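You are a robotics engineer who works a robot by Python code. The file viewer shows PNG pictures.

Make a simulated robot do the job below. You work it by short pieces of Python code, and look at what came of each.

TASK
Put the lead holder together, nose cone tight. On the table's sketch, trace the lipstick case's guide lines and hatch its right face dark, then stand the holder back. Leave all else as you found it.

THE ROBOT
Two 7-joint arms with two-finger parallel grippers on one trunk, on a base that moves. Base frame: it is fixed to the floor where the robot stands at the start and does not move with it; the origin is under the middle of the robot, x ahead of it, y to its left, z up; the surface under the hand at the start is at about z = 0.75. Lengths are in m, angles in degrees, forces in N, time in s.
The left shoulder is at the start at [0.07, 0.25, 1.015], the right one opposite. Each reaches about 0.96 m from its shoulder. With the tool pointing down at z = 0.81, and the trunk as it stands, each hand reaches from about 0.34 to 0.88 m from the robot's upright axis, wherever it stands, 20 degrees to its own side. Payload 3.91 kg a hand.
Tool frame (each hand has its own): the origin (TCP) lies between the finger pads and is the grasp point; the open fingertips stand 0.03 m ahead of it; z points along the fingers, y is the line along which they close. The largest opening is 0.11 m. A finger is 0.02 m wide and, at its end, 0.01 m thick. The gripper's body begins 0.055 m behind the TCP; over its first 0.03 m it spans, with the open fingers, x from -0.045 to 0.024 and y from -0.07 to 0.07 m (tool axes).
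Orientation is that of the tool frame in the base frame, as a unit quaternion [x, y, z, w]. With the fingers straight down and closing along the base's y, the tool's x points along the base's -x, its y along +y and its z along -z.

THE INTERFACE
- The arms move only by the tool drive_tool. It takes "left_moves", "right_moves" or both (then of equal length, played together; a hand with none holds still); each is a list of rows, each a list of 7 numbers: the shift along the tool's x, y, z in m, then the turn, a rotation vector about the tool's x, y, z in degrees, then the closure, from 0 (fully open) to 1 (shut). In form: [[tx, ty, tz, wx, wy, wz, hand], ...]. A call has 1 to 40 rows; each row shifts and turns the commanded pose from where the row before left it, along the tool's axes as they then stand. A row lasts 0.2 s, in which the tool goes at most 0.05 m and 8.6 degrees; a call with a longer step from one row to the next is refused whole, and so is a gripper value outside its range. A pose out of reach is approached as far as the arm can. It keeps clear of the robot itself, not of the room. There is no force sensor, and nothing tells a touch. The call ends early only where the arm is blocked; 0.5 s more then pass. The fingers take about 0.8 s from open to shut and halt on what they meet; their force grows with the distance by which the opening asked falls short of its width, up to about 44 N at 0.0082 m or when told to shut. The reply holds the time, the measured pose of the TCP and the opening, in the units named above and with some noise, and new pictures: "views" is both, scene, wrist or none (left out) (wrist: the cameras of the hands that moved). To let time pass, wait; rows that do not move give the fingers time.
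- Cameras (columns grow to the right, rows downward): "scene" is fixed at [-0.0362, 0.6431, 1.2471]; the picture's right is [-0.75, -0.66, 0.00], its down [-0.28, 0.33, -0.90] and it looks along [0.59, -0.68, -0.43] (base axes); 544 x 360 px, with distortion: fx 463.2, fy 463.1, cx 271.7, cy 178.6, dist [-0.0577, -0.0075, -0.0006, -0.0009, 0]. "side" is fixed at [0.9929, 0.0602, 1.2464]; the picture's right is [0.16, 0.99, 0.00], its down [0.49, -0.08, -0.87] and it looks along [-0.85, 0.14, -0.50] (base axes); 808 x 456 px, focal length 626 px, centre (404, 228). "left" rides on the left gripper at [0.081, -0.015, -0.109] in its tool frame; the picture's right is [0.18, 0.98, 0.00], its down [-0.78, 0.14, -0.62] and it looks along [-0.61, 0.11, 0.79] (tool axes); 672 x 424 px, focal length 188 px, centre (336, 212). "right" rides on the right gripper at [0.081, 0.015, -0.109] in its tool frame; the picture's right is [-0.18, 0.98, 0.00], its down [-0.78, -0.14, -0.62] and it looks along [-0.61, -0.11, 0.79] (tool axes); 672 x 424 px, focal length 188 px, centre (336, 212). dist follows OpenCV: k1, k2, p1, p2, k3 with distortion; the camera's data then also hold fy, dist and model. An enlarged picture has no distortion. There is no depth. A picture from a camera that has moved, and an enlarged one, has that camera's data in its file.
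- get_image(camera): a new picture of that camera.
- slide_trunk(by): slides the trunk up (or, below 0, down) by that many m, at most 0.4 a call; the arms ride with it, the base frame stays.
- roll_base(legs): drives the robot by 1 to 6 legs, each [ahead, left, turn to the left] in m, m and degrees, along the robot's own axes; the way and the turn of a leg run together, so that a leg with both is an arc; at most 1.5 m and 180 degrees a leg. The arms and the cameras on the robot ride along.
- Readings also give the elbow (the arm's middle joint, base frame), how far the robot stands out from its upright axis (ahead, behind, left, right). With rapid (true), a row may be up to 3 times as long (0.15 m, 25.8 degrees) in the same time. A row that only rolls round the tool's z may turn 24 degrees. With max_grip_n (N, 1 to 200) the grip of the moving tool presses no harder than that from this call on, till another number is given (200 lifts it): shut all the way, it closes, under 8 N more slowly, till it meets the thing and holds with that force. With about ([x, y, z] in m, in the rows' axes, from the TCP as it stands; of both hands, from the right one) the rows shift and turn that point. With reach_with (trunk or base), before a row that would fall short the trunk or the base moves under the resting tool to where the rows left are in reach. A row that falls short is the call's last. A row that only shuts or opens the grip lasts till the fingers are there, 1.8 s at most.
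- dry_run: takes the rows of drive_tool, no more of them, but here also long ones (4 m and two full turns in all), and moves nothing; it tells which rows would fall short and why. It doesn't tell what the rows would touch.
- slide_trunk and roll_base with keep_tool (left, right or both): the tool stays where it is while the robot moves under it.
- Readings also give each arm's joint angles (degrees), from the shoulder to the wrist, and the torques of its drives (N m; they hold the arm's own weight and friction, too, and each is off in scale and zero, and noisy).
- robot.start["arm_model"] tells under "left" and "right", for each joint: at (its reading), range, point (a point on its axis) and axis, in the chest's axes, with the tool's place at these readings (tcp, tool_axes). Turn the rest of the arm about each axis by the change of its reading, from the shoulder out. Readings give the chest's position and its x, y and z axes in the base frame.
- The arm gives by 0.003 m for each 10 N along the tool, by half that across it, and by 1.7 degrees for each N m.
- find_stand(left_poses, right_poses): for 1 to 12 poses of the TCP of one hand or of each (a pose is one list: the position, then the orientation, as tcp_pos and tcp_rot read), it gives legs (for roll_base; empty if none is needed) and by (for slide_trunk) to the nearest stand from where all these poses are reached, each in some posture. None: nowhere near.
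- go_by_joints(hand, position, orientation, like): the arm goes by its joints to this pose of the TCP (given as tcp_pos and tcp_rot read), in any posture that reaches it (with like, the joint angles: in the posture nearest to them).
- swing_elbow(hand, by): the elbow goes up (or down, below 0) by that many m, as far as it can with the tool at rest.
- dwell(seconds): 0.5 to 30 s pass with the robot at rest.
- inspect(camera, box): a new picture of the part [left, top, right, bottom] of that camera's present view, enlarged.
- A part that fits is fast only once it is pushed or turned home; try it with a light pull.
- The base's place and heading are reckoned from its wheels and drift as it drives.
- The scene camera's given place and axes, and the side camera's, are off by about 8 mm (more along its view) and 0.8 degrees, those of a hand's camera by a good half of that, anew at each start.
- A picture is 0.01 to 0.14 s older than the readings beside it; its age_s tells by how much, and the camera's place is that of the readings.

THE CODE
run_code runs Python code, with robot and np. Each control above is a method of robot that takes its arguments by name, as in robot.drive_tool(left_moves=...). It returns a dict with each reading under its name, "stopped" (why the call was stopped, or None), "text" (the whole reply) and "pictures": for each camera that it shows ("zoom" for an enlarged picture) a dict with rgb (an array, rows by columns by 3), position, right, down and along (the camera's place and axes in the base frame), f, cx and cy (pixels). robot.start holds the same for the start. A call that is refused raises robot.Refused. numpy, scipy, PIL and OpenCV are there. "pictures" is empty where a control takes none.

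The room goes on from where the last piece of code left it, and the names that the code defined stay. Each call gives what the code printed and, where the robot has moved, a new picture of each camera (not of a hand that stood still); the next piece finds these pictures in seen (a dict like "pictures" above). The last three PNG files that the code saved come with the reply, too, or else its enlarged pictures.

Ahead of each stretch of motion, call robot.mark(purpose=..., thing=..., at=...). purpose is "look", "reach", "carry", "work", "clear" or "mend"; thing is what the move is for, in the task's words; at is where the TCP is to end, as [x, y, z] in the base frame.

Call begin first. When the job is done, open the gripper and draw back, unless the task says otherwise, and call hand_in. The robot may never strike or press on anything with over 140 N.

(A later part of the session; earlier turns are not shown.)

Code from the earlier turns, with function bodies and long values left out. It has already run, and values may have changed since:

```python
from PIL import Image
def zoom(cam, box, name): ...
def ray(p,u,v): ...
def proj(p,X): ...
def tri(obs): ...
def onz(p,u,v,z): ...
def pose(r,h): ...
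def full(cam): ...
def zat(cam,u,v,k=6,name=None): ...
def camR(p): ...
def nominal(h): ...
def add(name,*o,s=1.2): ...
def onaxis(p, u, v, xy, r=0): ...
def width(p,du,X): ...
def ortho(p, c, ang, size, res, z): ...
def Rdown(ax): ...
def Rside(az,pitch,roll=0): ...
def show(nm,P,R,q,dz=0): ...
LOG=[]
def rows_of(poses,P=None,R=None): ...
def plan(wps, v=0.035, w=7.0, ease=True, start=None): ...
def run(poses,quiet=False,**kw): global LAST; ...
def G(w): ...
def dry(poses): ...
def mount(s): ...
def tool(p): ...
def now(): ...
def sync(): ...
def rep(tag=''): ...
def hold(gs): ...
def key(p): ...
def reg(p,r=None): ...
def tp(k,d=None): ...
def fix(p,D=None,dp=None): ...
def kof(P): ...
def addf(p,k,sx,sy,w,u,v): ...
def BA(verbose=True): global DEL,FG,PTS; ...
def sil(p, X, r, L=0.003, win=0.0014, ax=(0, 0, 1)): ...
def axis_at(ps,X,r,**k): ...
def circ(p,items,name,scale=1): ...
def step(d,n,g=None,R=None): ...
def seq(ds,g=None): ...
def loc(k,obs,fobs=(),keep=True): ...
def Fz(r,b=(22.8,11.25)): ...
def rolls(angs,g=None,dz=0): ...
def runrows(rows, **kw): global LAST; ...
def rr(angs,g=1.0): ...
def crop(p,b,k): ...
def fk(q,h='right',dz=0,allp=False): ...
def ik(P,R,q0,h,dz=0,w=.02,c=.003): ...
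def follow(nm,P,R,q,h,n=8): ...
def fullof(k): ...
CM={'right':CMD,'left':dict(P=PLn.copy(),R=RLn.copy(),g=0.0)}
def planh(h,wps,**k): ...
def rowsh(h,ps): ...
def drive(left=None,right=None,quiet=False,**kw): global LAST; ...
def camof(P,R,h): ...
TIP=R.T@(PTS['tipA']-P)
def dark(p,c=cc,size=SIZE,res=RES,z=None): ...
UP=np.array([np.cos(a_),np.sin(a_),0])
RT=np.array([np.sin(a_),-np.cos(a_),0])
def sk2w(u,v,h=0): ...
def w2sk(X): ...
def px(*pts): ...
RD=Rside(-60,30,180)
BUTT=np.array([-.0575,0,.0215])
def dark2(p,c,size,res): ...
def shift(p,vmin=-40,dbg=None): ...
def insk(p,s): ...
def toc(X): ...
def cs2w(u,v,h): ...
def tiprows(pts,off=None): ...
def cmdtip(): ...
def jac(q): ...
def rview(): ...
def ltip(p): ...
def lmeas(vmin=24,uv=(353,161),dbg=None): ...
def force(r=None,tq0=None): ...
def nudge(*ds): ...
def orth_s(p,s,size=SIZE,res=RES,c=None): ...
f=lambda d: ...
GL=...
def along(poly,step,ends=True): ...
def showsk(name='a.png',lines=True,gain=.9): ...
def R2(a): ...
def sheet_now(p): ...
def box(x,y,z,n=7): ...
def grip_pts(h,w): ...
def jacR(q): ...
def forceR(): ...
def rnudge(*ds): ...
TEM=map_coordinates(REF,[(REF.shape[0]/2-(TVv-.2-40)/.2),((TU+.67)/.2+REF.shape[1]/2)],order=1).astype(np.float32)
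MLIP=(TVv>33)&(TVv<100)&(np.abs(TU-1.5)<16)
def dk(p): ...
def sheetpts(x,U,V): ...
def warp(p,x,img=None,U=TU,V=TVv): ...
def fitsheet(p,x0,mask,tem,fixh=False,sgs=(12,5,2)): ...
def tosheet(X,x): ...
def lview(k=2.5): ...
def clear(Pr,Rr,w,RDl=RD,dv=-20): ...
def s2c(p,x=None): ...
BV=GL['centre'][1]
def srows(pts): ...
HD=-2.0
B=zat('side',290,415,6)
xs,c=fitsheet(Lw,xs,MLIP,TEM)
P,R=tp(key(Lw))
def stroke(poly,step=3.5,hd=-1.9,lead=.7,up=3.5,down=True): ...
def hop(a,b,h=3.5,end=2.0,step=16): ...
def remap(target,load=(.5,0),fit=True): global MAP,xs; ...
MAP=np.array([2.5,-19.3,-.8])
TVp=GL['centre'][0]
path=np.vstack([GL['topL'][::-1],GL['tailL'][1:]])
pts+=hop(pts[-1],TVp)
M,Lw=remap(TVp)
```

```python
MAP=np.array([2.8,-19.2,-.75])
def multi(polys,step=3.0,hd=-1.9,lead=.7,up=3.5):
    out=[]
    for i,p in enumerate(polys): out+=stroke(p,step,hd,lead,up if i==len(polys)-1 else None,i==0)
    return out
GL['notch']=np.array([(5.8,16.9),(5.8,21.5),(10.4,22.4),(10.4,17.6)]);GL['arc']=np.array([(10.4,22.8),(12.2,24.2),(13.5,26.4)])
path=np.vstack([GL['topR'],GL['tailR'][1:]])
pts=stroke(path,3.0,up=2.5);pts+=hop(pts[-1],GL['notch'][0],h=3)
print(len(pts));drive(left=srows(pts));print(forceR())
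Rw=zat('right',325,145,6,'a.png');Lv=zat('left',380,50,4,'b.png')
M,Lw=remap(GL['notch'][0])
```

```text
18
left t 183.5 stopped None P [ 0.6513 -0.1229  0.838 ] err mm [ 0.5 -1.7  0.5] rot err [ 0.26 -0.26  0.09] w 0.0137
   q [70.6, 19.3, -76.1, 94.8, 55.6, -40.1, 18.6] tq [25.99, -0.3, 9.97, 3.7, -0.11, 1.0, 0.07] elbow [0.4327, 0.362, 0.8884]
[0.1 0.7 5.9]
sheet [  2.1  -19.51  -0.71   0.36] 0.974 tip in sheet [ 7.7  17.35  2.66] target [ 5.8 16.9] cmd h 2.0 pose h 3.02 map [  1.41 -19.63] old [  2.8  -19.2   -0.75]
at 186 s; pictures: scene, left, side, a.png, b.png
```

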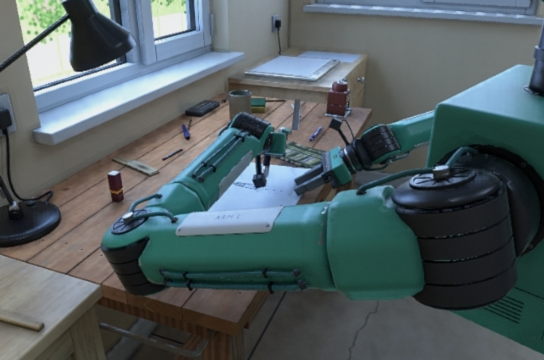

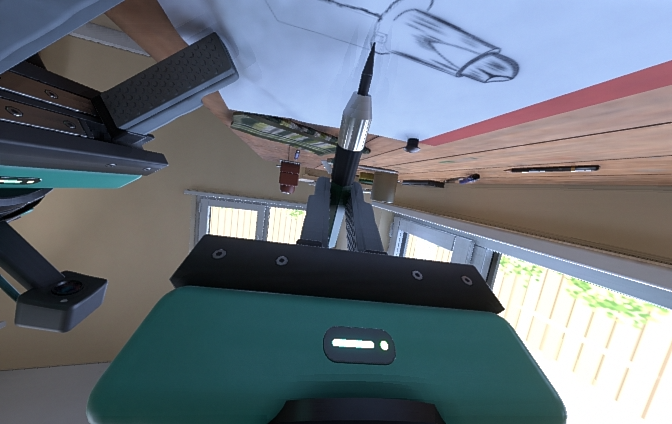

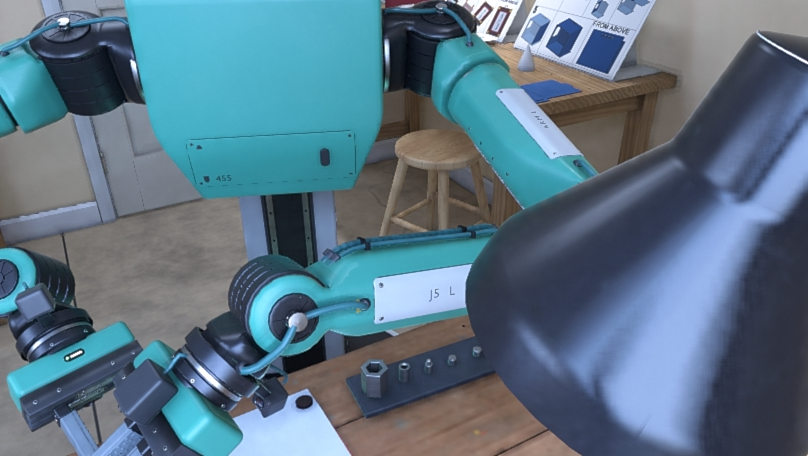

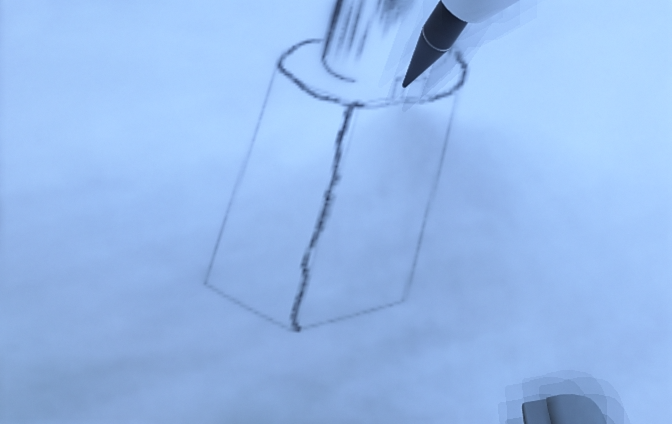

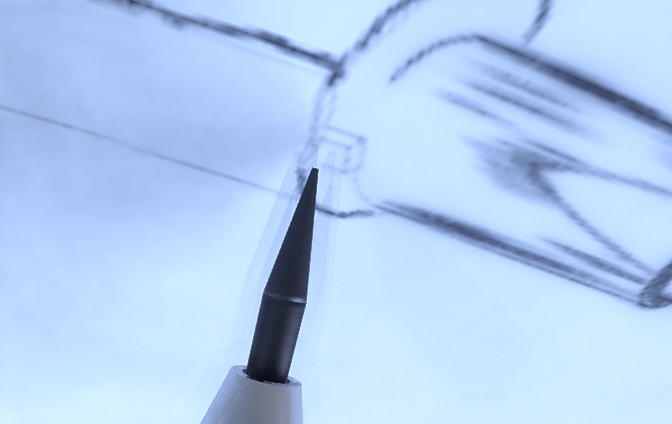

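```python
prev=None
for c,r in LOG:
    if 'left' not in c or r['time_s']<121: continue
    P,R=pose(r,'left');Pc,Rc=c['left']['P'],c['left']['R'];q=np.array(r['left_joint angles'])
    if prev is not None and np.allclose(prev[0],Pc): continue
    CH=np.array(r['chest position']);CA=np.array(r['chest axes']).T;Pf,Rf=fk(q,'left')
    f=lambda d:np.array([d@RT,d@UP,d[2]])*1000
    print(r['time_s'],'cmd',toc(Pc+Rc@TIP).round(1),'tip err',f(P+R@TIP-Pc-Rc@TIP).round(1),'fk err',f(Pf+Rf@TIP-Pc-Rc@TIP).round(1),'chest',(CH*1000).round(1),'tq',r['left_joint torques'][:4])
    prev=(Pc,q)
```

```text
121.9 cmd [-0.2 15.4 22. ] tip err [ 0.1 -1.6  0.9] fk err [ 0.5 -2.9  2.5] chest [   4.1   -0.7 1011.1] tq [25.81, 0.53, 10.54, 3.54]
123.3 cmd [-0.8 16.   3.4] tip err [-0.  -0.5  0.2] fk err [ 0.9 -3.6  3.7] chest [   4.1   -0.7 1011. ] tq [25.62, -0.25, 10.37, 3.54]
123.8 cmd [-0.5 16.6  1.2] tip err [ 0.3  0.2 -0.6] fk err [-0.3 -2.6  2.7] chest [   4.2   -0.7 1011. ] tq [26.18, 0.54, 10.11, 3.9]
124.3 cmd [-0.5 16.6 -0.4] tip err [ 0.2 -1.4 -0. ] fk err [ 0.2 -2.7  3.3] chest [   4.1   -0.7 1011. ] tq [26.13, -0.1, 10.5, 3.28]
124.7 cmd [-0.5 16.6 -1. ] tip err [ 0.  -1.4  0.2] fk err [-0.4 -2.8  3.4] chest [   4.    -0.7 1011.1] tq [24.6, 0.72, 9.29, 3.17]
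125.0 cmd [-0.5 16.6 -1.6] tip err [ 0.1 -1.4  0.5] fk err [-0.3 -3.   4. ] chest [   3.9   -0.8 1011.1] tq [24.83, 0.34, 8.84, 3.08]
128.1 cmd [ -1.1 -31.3  -1.8] tip err [0.9 1.3 2.5] fk err [ 0.3 -1.9  3.5] chest [   4.6   -1.4 1011.5] tq [24.02, -0.12, 9.93, 3.94]
131.7 cmd [ -1.1 -31.3   5.2] tip err [ 1.1 -0.3  1.5] fk err [ 0.5 -2.   4.3] chest [   5.    -0.7 1010.9] tq [24.93, 0.09, 10.03, 4.06]
153.9 cmd [ -0.8 -51.1   3. ] tip err [ 0.6 -1.9  0.5] fk err [ 0.3 -5.2  2.6] chest [   2.5   -1.1 1007.4] tq [24.59, -0.33, 10.03, 4.35]
156.7 cmd [ -0.3 -51.6  -1.3] tip err [ 0.7 -1.5  1. ] fk err [ 1.2 -5.3  3.1] chest [   2.3   -1.  1007.4] tq [24.32, -0.86, 9.57, 3.91]
160.5 cmd [ 0.3 -3.7 -2. ] tip err [-1.2 -0.6  2. ] fk err [-0.1 -5.6  4.1] chest [   2.2   -1.1 1012. ] tq [25.07, 1.11, 9.37, 2.59]
168.6 cmd [ 1.5 -3.1  1. ] tip err [-1.1 -1.1  0.8] fk err [-0.7 -3.9  2.6] chest [   2.1   -0.9 1012.1] tq [25.67, -0.14, 10.49, 4.1]
172.9 cmd [ 2.6 -4.1  2. ] tip err [-2.2 -1.1  0.1] fk err [-1.5 -4.7  2.9] chest [   2.1   -1.1 1012.1] tq [25.11, -0.45, 10.08, 4.11]
183.5 cmd [ 8.8 -2.4  2. ] tip err [1.6 0.3 0.6] fk err [ 0.3 -1.8  3. ] chest [   3.5   -0.3 1010.2] tq [25.99, -0.3, 9.97, 3.7]
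at 186 s; pictures: none, as the robot has not moved
```

```python
import inspect as _i
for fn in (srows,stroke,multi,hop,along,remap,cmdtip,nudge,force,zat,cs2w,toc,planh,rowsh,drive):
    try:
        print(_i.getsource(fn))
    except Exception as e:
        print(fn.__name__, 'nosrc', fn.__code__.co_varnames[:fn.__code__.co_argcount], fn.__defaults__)
for k,v in GL.items(): print(k, np.round(np.array(v),1).tolist())
print(MAP, cmdtip(), force(), forceR())
a=zat('right',325,150,6,'r1'); b=zat('left',380,50,4,'l1')
```

```text
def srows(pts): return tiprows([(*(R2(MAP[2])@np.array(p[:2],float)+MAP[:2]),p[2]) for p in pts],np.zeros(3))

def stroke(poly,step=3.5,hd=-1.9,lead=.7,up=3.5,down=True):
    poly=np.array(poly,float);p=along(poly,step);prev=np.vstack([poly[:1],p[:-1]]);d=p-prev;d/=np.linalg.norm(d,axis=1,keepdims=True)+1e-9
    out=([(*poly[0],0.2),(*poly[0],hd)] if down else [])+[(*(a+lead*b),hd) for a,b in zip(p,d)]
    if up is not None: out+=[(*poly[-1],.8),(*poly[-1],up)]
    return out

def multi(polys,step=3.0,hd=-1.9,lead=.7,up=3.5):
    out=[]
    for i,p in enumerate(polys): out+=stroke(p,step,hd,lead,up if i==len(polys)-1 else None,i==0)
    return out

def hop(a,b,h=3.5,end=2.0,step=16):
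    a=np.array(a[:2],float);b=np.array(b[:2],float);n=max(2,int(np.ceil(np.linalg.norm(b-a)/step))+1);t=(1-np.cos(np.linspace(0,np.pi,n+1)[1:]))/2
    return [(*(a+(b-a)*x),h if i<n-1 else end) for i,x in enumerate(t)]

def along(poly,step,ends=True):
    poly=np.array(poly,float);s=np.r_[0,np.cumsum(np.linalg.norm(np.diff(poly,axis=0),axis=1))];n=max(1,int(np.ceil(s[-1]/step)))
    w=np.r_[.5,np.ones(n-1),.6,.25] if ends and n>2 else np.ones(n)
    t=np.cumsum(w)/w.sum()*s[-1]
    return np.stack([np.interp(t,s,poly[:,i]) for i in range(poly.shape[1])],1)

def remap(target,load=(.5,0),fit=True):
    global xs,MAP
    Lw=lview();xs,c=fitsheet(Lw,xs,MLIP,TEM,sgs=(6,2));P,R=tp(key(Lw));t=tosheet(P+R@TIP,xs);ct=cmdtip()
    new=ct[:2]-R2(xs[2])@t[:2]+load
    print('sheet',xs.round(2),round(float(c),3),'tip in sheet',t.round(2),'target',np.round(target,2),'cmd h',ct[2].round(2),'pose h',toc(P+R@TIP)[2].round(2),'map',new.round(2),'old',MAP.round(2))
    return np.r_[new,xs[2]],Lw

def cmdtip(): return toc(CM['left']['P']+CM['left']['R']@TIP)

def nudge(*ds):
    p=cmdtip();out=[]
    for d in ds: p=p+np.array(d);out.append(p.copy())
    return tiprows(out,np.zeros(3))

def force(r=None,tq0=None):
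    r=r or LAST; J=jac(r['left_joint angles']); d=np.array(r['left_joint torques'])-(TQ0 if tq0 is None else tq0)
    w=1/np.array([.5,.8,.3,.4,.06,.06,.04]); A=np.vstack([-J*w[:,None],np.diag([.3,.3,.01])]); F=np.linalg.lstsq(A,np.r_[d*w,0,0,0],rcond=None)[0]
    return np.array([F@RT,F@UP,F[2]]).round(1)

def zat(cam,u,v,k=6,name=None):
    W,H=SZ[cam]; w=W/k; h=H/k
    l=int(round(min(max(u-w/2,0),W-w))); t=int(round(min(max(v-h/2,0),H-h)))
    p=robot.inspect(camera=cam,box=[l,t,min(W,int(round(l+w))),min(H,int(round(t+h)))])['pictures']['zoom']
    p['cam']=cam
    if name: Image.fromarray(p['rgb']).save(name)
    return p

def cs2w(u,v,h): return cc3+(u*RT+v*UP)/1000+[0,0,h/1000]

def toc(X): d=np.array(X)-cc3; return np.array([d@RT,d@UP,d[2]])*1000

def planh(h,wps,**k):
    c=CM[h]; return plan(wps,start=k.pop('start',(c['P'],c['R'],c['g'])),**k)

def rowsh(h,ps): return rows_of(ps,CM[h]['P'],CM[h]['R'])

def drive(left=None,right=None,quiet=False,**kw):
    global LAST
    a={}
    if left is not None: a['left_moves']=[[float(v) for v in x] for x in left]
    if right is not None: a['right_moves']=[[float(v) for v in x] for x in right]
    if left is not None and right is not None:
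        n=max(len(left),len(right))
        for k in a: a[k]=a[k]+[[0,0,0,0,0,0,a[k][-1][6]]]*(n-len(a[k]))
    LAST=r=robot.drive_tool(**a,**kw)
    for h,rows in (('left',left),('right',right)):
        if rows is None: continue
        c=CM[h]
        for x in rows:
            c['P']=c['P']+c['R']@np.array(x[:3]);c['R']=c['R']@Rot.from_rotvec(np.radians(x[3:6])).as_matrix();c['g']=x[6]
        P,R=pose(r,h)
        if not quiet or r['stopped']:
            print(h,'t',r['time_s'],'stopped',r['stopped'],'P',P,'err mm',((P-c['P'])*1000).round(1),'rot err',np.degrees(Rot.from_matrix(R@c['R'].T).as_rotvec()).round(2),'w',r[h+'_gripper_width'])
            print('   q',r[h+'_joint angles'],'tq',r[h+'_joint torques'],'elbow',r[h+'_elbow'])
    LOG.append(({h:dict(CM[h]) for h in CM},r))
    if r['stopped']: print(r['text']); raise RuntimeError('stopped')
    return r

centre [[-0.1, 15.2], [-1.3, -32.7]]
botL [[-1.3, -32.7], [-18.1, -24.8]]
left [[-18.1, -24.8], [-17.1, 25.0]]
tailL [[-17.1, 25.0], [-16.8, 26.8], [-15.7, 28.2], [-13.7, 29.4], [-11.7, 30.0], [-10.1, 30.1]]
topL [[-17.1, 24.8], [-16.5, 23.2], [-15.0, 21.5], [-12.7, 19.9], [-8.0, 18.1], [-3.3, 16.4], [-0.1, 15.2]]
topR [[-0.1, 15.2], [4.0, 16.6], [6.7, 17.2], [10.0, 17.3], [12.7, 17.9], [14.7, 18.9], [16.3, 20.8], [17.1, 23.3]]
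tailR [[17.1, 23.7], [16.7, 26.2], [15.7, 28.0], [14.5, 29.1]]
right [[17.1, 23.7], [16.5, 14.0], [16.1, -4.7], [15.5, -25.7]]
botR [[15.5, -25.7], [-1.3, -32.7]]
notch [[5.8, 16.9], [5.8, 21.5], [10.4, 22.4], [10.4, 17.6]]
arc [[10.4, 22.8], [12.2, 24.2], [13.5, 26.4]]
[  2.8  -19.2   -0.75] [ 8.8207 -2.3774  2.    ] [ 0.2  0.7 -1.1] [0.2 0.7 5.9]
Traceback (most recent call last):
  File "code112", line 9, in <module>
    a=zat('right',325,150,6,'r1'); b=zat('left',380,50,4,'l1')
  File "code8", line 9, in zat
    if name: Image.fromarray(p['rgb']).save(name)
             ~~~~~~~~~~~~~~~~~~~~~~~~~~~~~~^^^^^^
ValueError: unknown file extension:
at 190 s; pictures: 453_zoom.png
```

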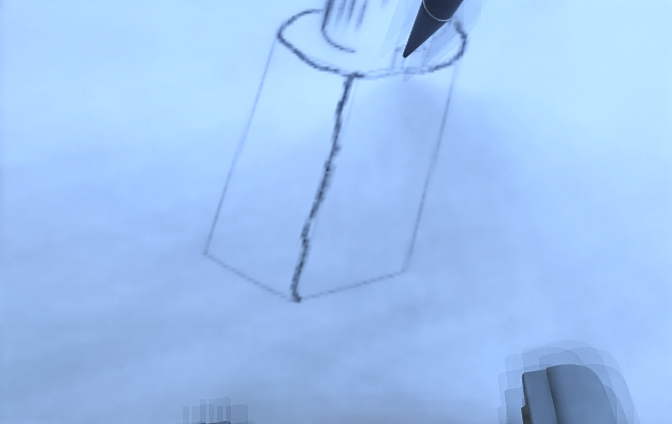

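```python
b=zat('left',380,50,4,'l1.png')
a=zat('right',335,125,12,'r1.png')
s=robot.get_image(camera='side')['pictures']['side']; Image.fromarray(s['rgb']).save('s1.png')
```

```text
at 195 s; pictures: l1.png, r1.png, s1.png
```

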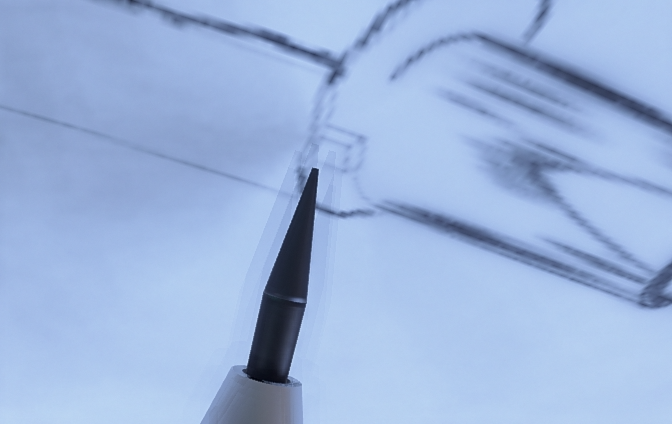

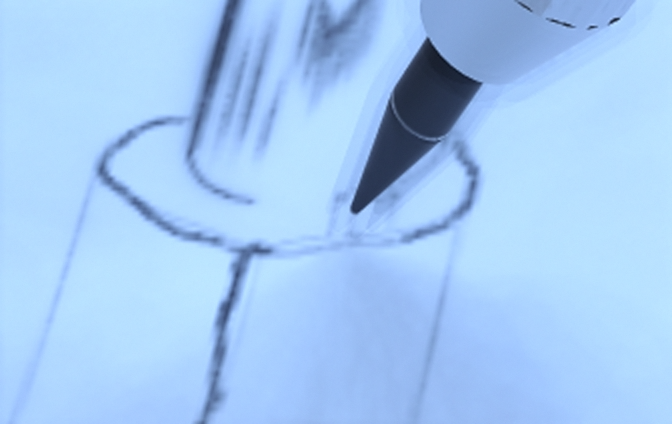

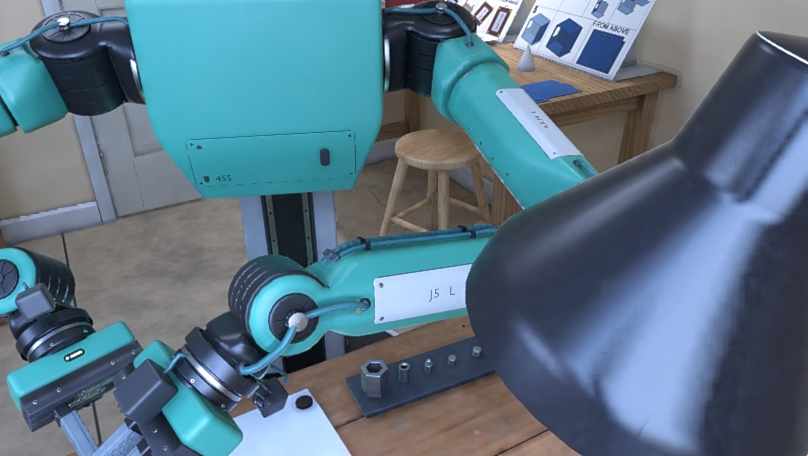

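```python
m,Lw=remap(GL['notch'][0])
print(force())
print(TEM.shape)
W,ok=warp(Lw,xs,dk(Lw)); 
Image.fromarray(np.clip(255-np.hstack([W,TEM])/max(TEM.max(),1e-6)*255,0,255).astype(np.uint8)).save('w.png')
```

```text
sheet [  2.02 -19.57  -0.62   0.39] 0.973 tip in sheet [ 7.81 17.4   2.63] target [ 5.8 16.9] cmd h 2.0 pose h 3.02 map [  1.33 -19.69] old [  2.8  -19.2   -0.75]
[ 0.2  0.7 -1.1]
(850, 350)
at 197 s; pictures: w.png
```

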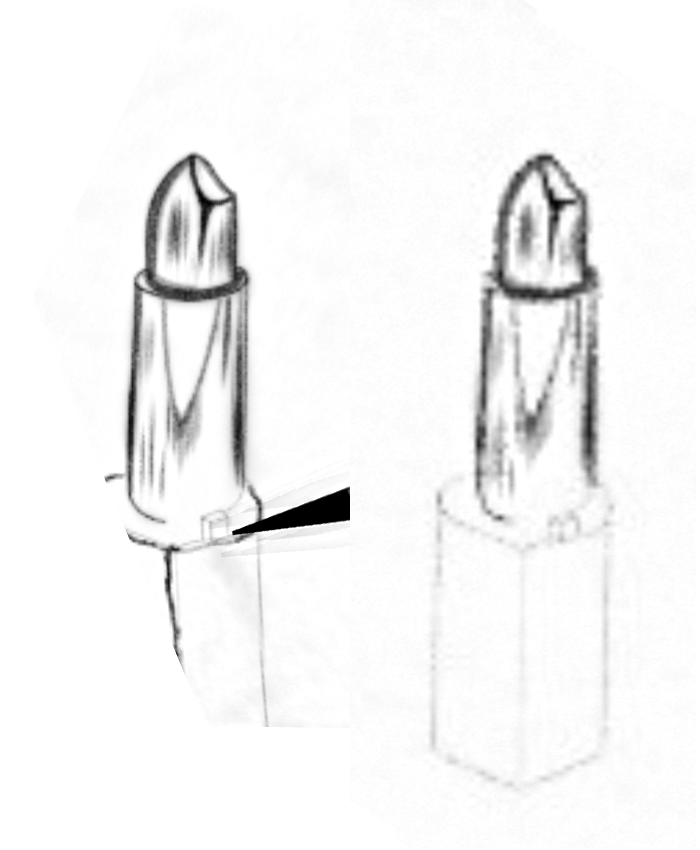

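```python
MAP=np.array([1.9,-19.5,-0.65])
robot.mark(purpose='work',thing="lipstick case's guide lines",at=[float(x) for x in cs2w(2,-4,3.5)-CM['left']['R']@TIP])
pts=multi([[(5.8,17.0),(5.8,21.5)],[(5.8,21.5),(10.4,22.4)],[(10.4,22.4),(12.2,24.2),(13.5,26.4)]],step=3.0,hd=-2.2,lead=.6,up=2.0)
pts=[(5.8,17.0,1.5)]+pts+[(10.4,22.4,2.0)]
pts+=multi([[(10.4,22.4),(10.4,17.4)],[(10.4,17.4),(6.7,17.2),(4.0,16.6),(-0.1,15.2)]],step=3.0,hd=-2.2,lead=.6,up=3.5)
print(len(pts)); print(np.round(pts,1).tolist())
r=drive(left=srows(pts))
m,Lw=remap((-0.1,15.2))
a=zat('right',335,125,12,'r1.png'); b=zat('left',380,50,4,'l1.png')
```

```text
24
[[5.8, 17.0, 1.5], [5.8, 17.0, 0.2], [5.8, 17.0, -2.2], [5.8, 19.8, -2.2], [5.8, 22.1, -2.2], [8.7, 22.1, -2.2], [11.0, 22.5, -2.2], [12.6, 24.6, -2.2], [13.8, 26.9, -2.2], [13.5, 26.4, 0.8], [13.5, 26.4, 2.0], [10.4, 22.4, 2.0], [10.4, 22.4, 0.2], [10.4, 22.4, -2.2], [10.4, 19.3, -2.2], [10.4, 16.8, -2.2], [8.6, 17.3, -2.2], [6.1, 17.2, -2.2], [3.7, 16.5, -2.2], [1.3, 15.7, -2.2], [-0.1, 15.2, -2.2], [-0.7, 15.0, -2.2], [-0.1, 15.2, 0.8], [-0.1, 15.2, 3.5]]
left t 202.2 stopped None P [ 0.6471 -0.1167  0.8399] err mm [ 0.8 -1.   0.9] rot err [ 0.21 -0.23  0.18] w 0.0137
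   q [70.2, 20.2, -75.6, 96.4, 55.2, -40.8, 18.9] tq [26.23, 0.37, 9.91, 3.91, -0.06, 0.83, 0.06] elbow [0.431, 0.3699, 0.885]
sheet [  1.45 -19.61   0.59   0.25] 0.975 tip in sheet [ 1.62 15.31  4.27] target [-0.1 15.2] cmd h 3.5 pose h 4.52 map [  1.01 -19.63] old [  1.9  -19.5   -0.65]
at 208 s; pictures: scene, left, side, r1.png, l1.png
```

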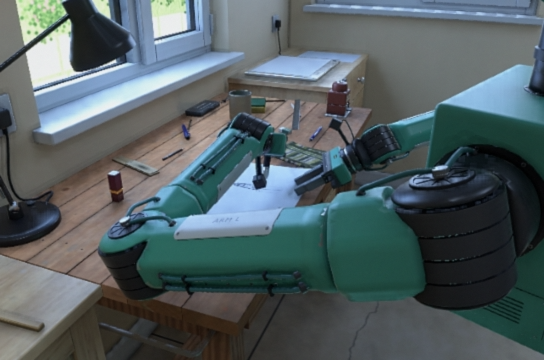

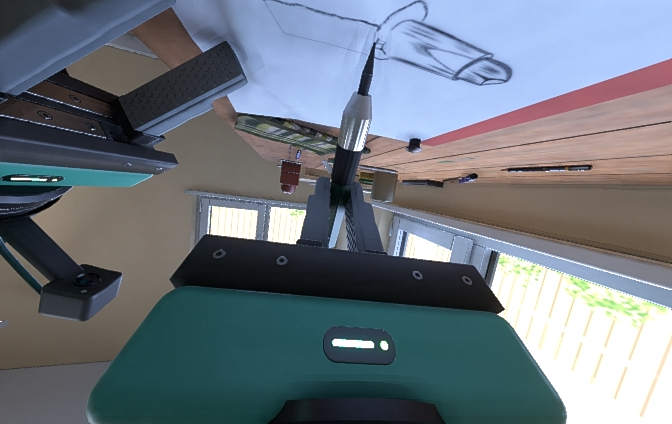

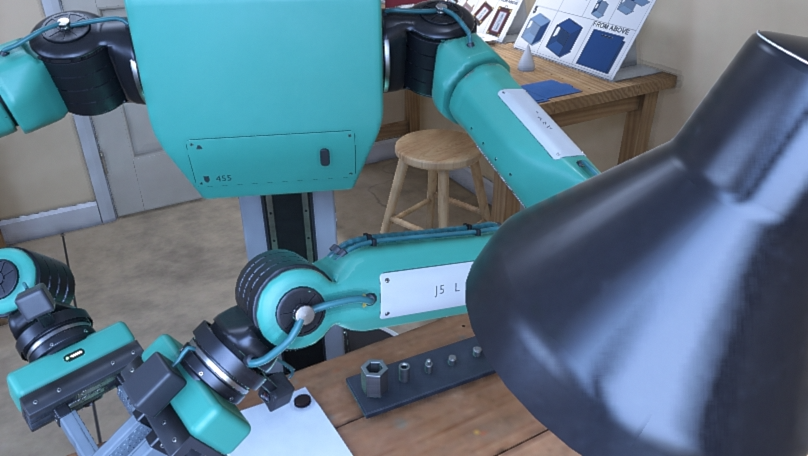

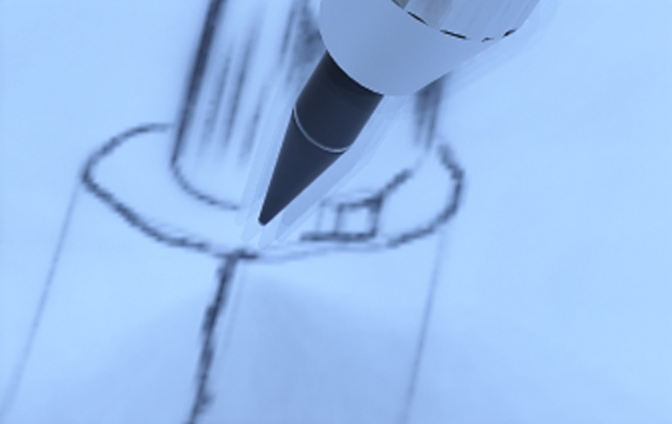

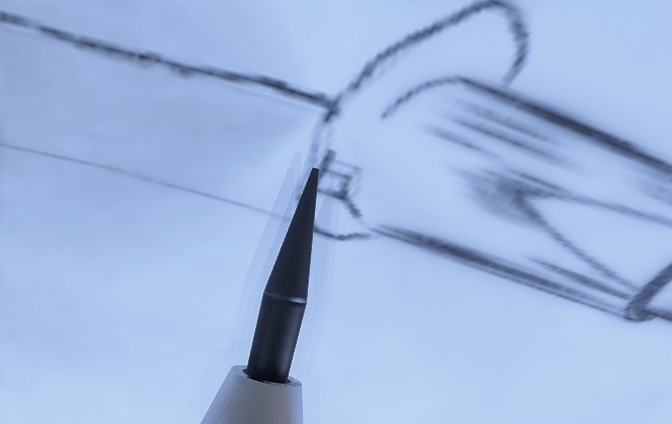

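```python
def boxpts(lo,hi,n=7):
    g=np.stack(np.meshgrid(*[np.linspace(a,b,n) for a,b in zip(lo,hi)]),-1).reshape(-1,3);return g
def handpts(w,camy):
    return np.vstack([boxpts((-.01,w/2,-.055),(.01,w/2+.02,.03)),boxpts((-.01,-w/2-.02,-.055),(.01,-w/2,.03)),boxpts((-.045,-.07,-.125),(.03,.07,-.055),11),boxpts((.03,camy-.02,-.14),(.1,camy+.02,-.095)),boxpts((-.045,-.045,-.25),(.045,.045,-.125))])
from scipy.spatial import cKDTree
Pr,Rr=CM['right']['P'],CM['right']['R']
HR=Pr+handpts(.04,.015)@Rr.T; T=cKDTree(HR)
for nm,p in (('BV',(-1.3,-32.7)),('BR',(15.5,-25.7)),('BL',(-18.1,-24.8))):
    c=R2(MAP[2])@np.array(p)+MAP[:2]; Pl=cs2w(*c,0)-RD@TIP
    HL=Pl+handpts(.0137,-.015)@RD.T; pen=Pl+np.array([RD@(TIP+(BUTT-TIP)*t) for t in np.linspace(0,1,30)])
    print(nm,'hand',T.query(HL)[0].min().round(4),'holder',T.query(pen)[0].min().round(4),'lowest left hand z',HL[:,2].min().round(4))
for s in (-1,1): print('right fingertip',toc(Pr+Rr@np.array([0,s*.025,.03])).round(1))
Rv=zat('right',325,150,5);reg(Rv,LAST)
print(xs)
Image.fromarray(Rv['rgb']).save('r1.png')
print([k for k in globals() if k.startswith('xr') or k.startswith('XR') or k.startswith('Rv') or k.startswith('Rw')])
```

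```text
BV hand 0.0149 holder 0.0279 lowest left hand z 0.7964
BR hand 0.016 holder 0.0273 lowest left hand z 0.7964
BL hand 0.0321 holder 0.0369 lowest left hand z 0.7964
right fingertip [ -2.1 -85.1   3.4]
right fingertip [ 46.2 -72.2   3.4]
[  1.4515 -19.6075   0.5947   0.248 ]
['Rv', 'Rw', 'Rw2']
at 212 s; pictures: r1.png
```

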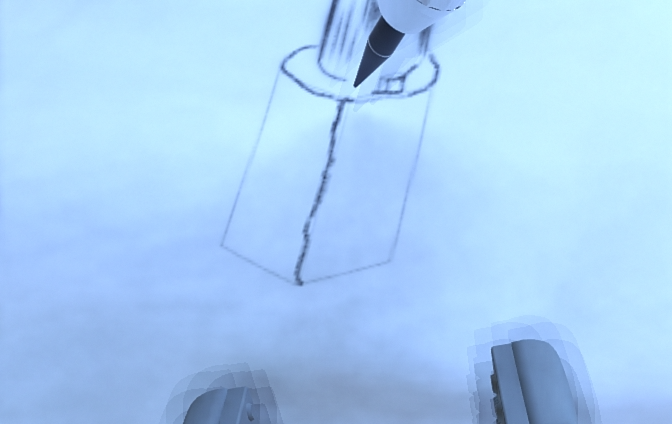

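```python
p=(-1.3,-32.7);c=R2(MAP[2])@np.array(p)+MAP[:2]; Pl=cs2w(*c,0)-RD@TIP
hl=handpts(.0137,-.015);hr=handpts(.04,.015);HL=Pl+hl@RD.T
d,i=T.query(HL);o=np.argsort(d)[:5]
for k in o: print(d[k].round(4),'left pt',hl[k].round(3),'right pt',hr[i[k]].round(3),HL[k].round(3))
a=zat('scene',300,160,3,'sc.png'); b=zat('side',150,370,2.5,'sd.png'); c_=robot.get_image(camera='right')['pictures']['right'];Image.fromarray(c_['rgb']).save('rf.png')
```

```text
0.0149 left pt [-0.045 -0.07  -0.055] right pt [ 0.1   -0.005 -0.095] [ 0.528 -0.146  0.902]
0.018 left pt [-0.045 -0.07  -0.062] right pt [ 0.1   -0.005 -0.095] [ 0.525 -0.141  0.905]
0.0199 left pt [-0.038 -0.07  -0.055] right pt [ 0.1   -0.005 -0.095] [ 0.527 -0.143  0.895]
0.0223 left pt [-0.038 -0.07  -0.062] right pt [ 0.1   -0.005 -0.095] [ 0.523 -0.138  0.899]
0.0229 left pt [-0.045 -0.07  -0.069] right pt [ 0.1   -0.005 -0.095] [ 0.522 -0.136  0.909]
at 217 s; pictures: sc.png, sd.png, rf.png
```

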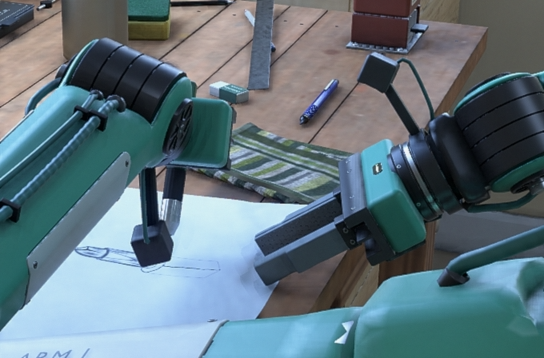

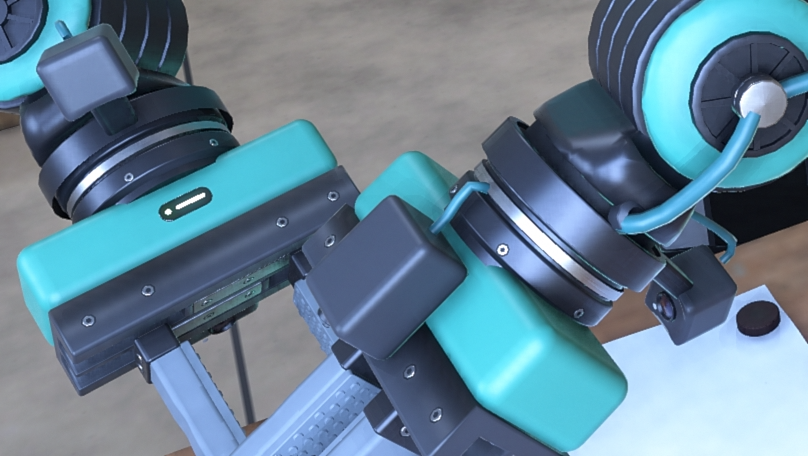

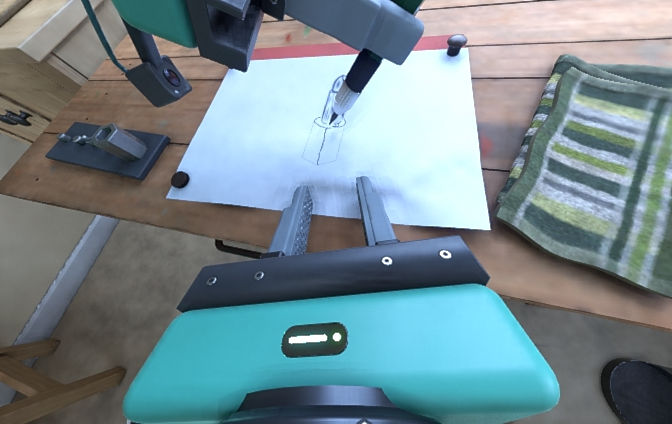

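```python
from PIL import ImageDraw
def over(p,name):
    im=Image.fromarray(p['rgb']).resize((p['rgb'].shape[1]*2,p['rgb'].shape[0]*2));d=ImageDraw.Draw(im)
    for h,cy,col in (('left',-.015,'red'),('right',.015,'yellow')):
        P,R=CM[h]['P'],CM[h]['R']
        for nm,x in (('cam',(.081,cy,-.109)),('tcp',(0,0,0)),('a',(-.045,-.07,-.055)),('b',(-.045,.07,-.055)),('c',(.024,-.07,-.055)),('d',(.024,.07,-.055))):
            u=proj(fix(p),P+R@np.array(x))*2;d.ellipse([u[0]-4,u[1]-4,u[0]+4,u[1]+4],fill=col);d.text((u[0]+6,u[1]),h[0]+nm,fill=col)
    im.save(name)
b=zat('side',200,340,2);over(b,'sd.png');a=zat('scene',300,160,3);over(a,'sc.png')
print(CM['right']['P']+CM['right']['R']@np.array([.081,.015,-.109]),CM['left']['P'])
```

```text
[ 0.5164 -0.1875  0.8981] [ 0.6463 -0.1157  0.839 ]
at 219 s; pictures: sd.png, sc.png
```

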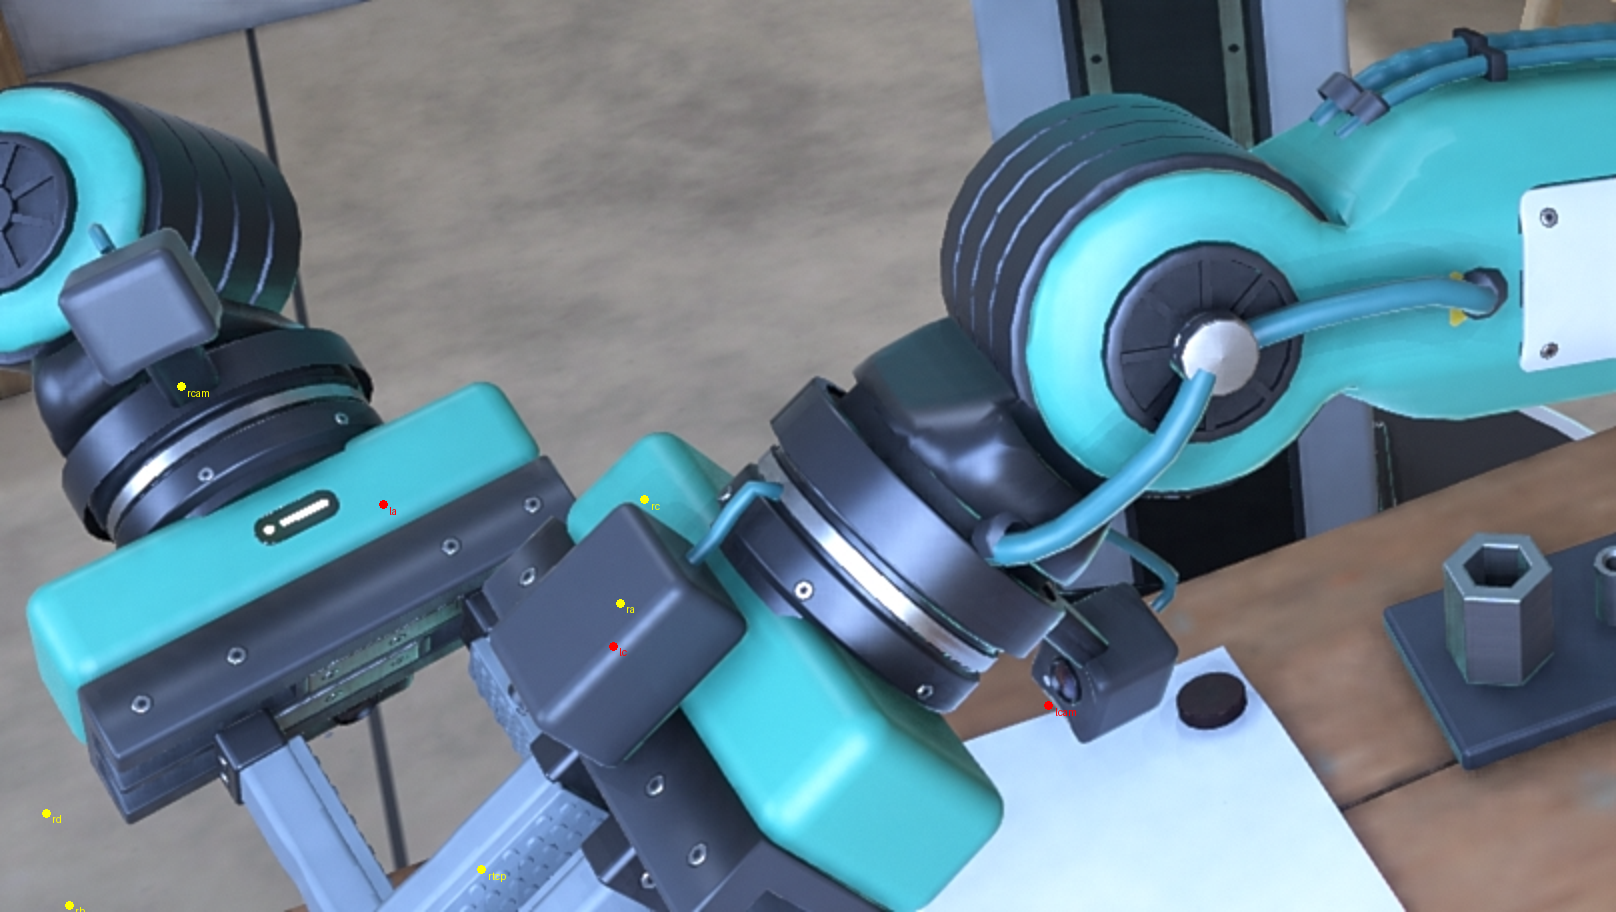

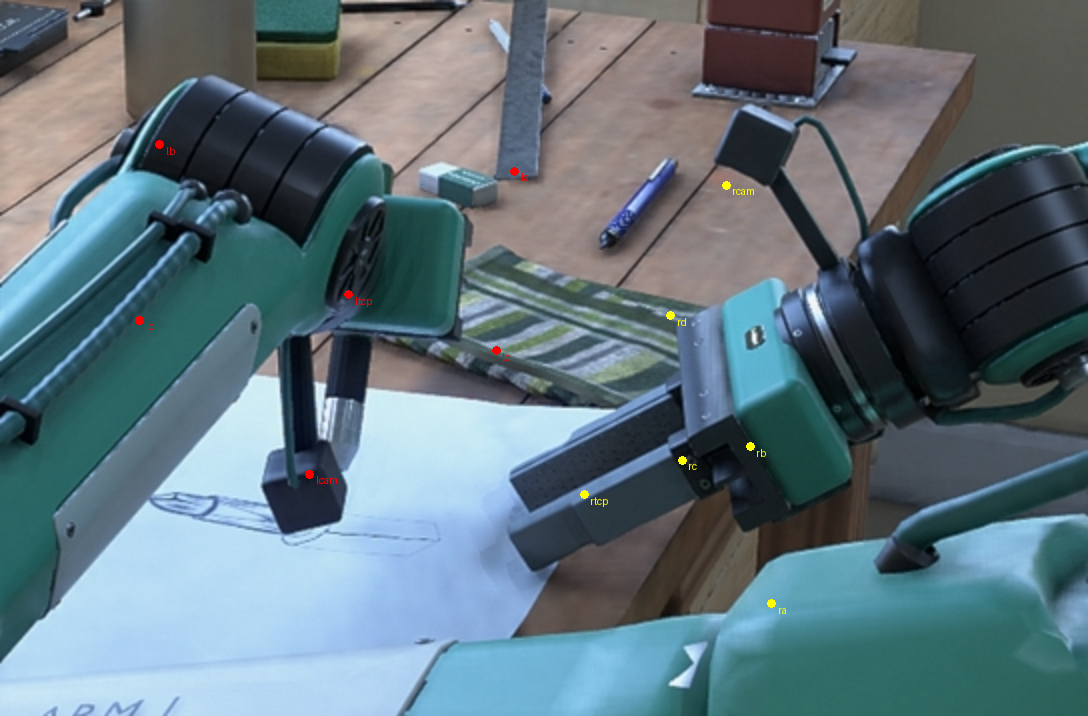

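```python
MAP=np.array([1.5,-19.5,0.4])
BV=np.array(GL['botL'][0]);BL=np.array(GL['botL'][-1]);BR=np.array(GL['botR'][0])
robot.mark(purpose='work',thing="lipstick case's guide lines",at=[float(x) for x in cs2w(*(R2(MAP[2])@BV+MAP[:2]),3)-CM['left']['R']@TIP])
r=drive(left=srows(hop((-0.1,15.2),BV,h=4.5,end=3.0)))
m,Lw=remap(BV)
print(force())
a=zat('right',325,150,6,'r1.png'); b=zat('left',380,50,4,'l1.png')
```

```text
left t 220.0 stopped None P [ 0.6004 -0.1334  0.8388] err mm [-1.2 -0.4  0.3] rot err [ 0.24 -0.18  0.23] w 0.0137
   q [68.2, 19.3, -75.5, 103.0, 46.9, -45.0, 27.2] tq [24.68, -0.66, 9.7, 3.93, -0.2, 0.85, 0.03] elbow [0.4263, 0.3599, 0.8736]
sheet [  1.23 -19.98   0.15   0.  ] 0.976 tip in sheet [ -0.6  -33.31   3.04] target [ -1.27 -32.73] cmd h 3.0 pose h 3.05 map [  1.47 -18.93] old [  1.5 -19.5   0.4]
[ 0.2  0.3 -0. ]
at 225 s; pictures: scene, left, side, r1.png, l1.png
```

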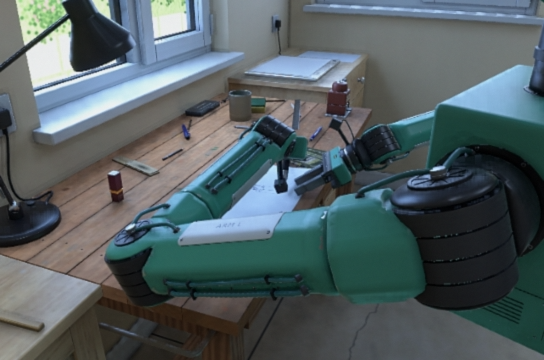

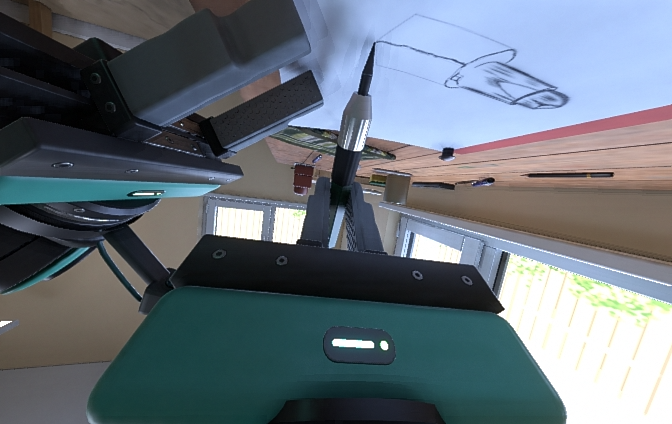

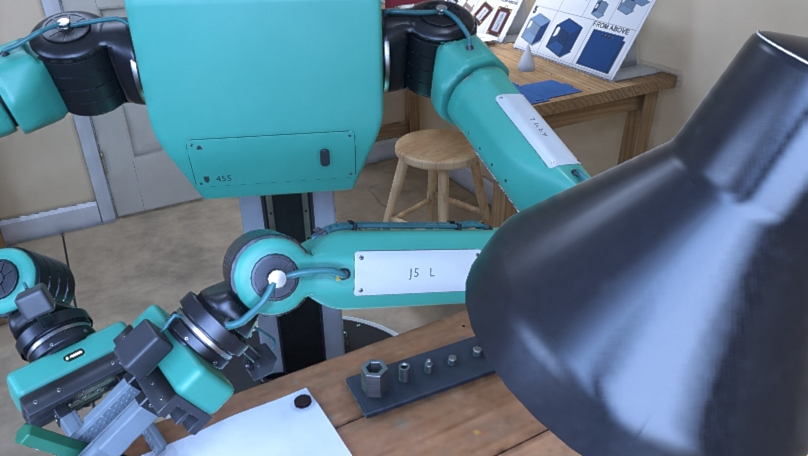

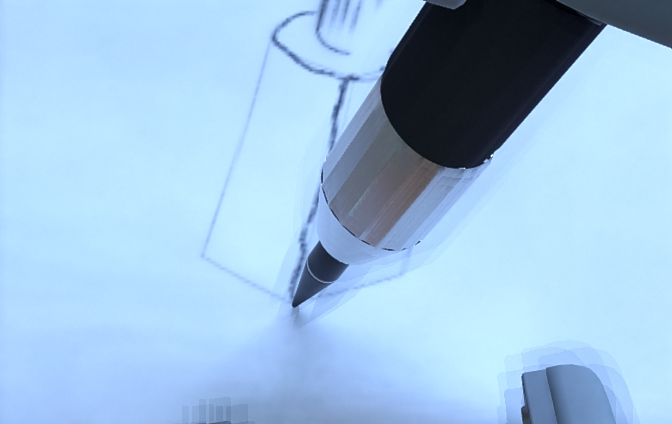

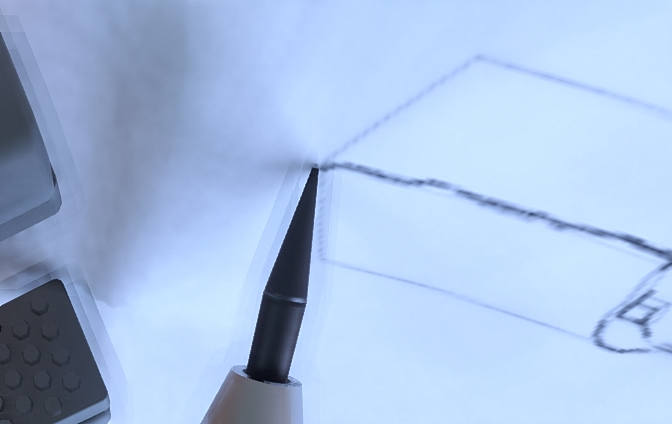

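```python
MAP=np.array([1.6,-19.3,0.25])
TL=np.array(GL['left'][-1])
robot.mark(purpose='work',thing="lipstick case's guide lines",at=[float(x) for x in cs2w(*(R2(MAP[2])@TL+MAP[:2]),3.5)-CM['left']['R']@TIP])
pts=multi([GL['botL'],GL['left']],step=3.5,hd=-2.0,lead=.8,up=3.5)
print(len(pts))
r=drive(left=srows(pts))
m,Lw=remap(TL)
print(force(),forceR())
a=zat('right',325,150,6,'r1.png'); b=zat('left',380,50,4,'l1.png')
```

```text
29
left t 232.3 stopped None P [ 0.6487 -0.0978  0.8402] err mm [ 0.1 -2.2  1.2] rot err [ 0.24 -0.18  0.23] w 0.0137
   q [71.1, 23.0, -76.5, 97.7, 57.2, -39.6, 18.1] tq [25.84, 0.99, 10.17, 3.96, -0.18, 0.94, 0.09] elbow [0.4278, 0.3908, 0.8912]
sheet [  4.05 -17.69  -0.46  -0.91] 0.942 tip in sheet [-18.3   22.33   5.47] target [-17.13  25.  ] cmd h 3.5 pose h 4.56 map [  2.98 -16.86] old [  1.6  -19.3    0.25]
[ 0.8  0.6 -1.6] [ 0.7 -0.1  6.2]
at 234 s; pictures: scene, left, side, r1.png, l1.png
```

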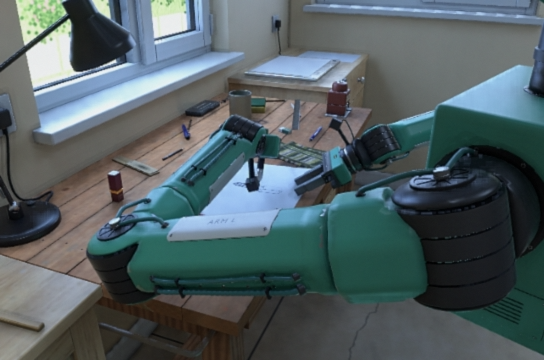

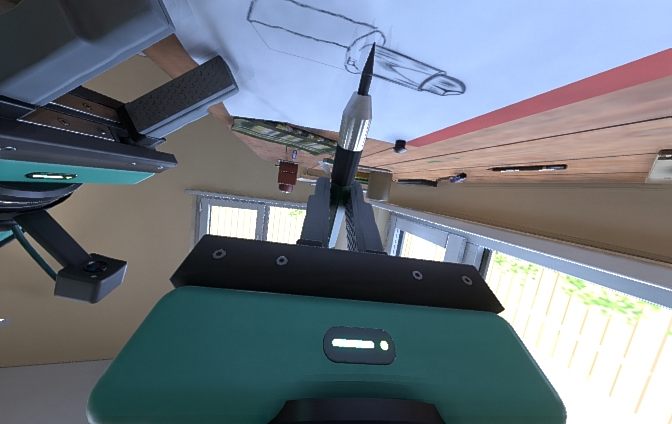

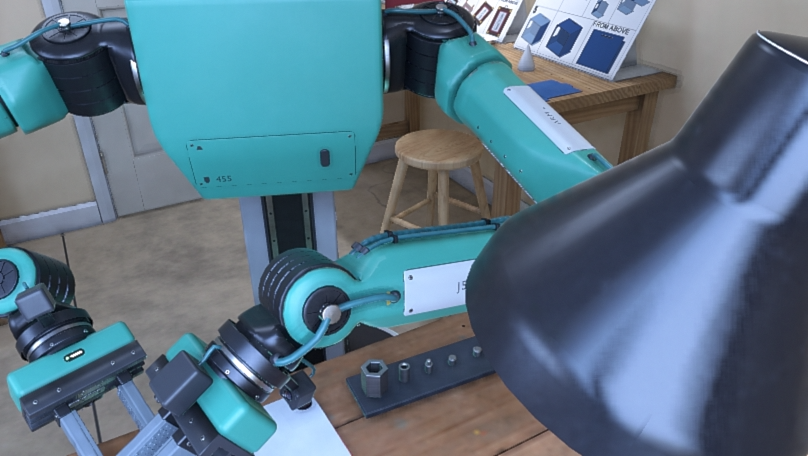

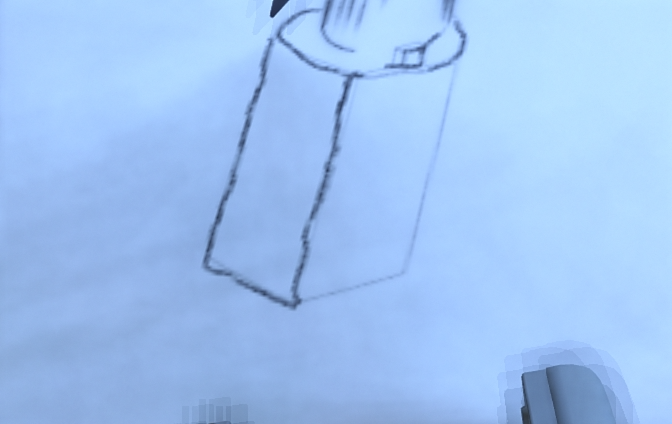

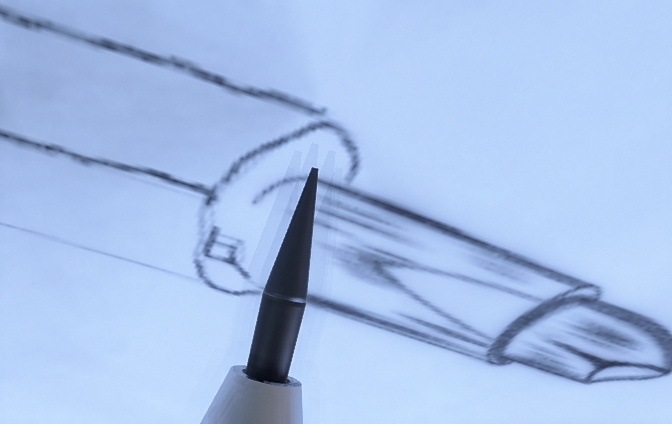

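```python
old=np.array(cmdtip())
MAP=np.array([2.1,-18.8,-0.5])
TR=np.array(GL['right'][0])
robot.mark(purpose='work',thing="lipstick case's guide lines",at=[float(x) for x in cs2w(*(R2(MAP[2])@BV+MAP[:2]),3)-CM['left']['R']@TIP])
r=drive(left=srows(hop(TL,BV,h=4.5,end=2.5)))
m,Lw=remap(BV)
print(force())
a=zat('right',325,150,6,'r1.png'); b=zat('left',380,50,4,'l1.png')
```

```text
left t 235.5 stopped None P [ 0.6003 -0.1337  0.8397] err mm [-2.  -0.9  1.7] rot err [ 0.24 -0.18  0.23] w 0.0137
   q [68.5, 19.2, -75.6, 102.9, 47.1, -45.0, 27.4] tq [25.1, -0.17, 9.93, 3.79, -0.21, 0.76, 0.04] elbow [0.4274, 0.3641, 0.8716]
sheet [  1.91 -19.61  -0.49  -0.07] 0.975 tip in sheet [ -0.31 -34.1    4.67] target [ -1.27 -32.73] cmd h 2.5 pose h 4.6 map [  1.65 -17.43] old [  2.1 -18.8  -0.5]
[ 1.1  0.3 -0.7]
at 239 s; pictures: scene, left, side, r1.png, l1.png
```

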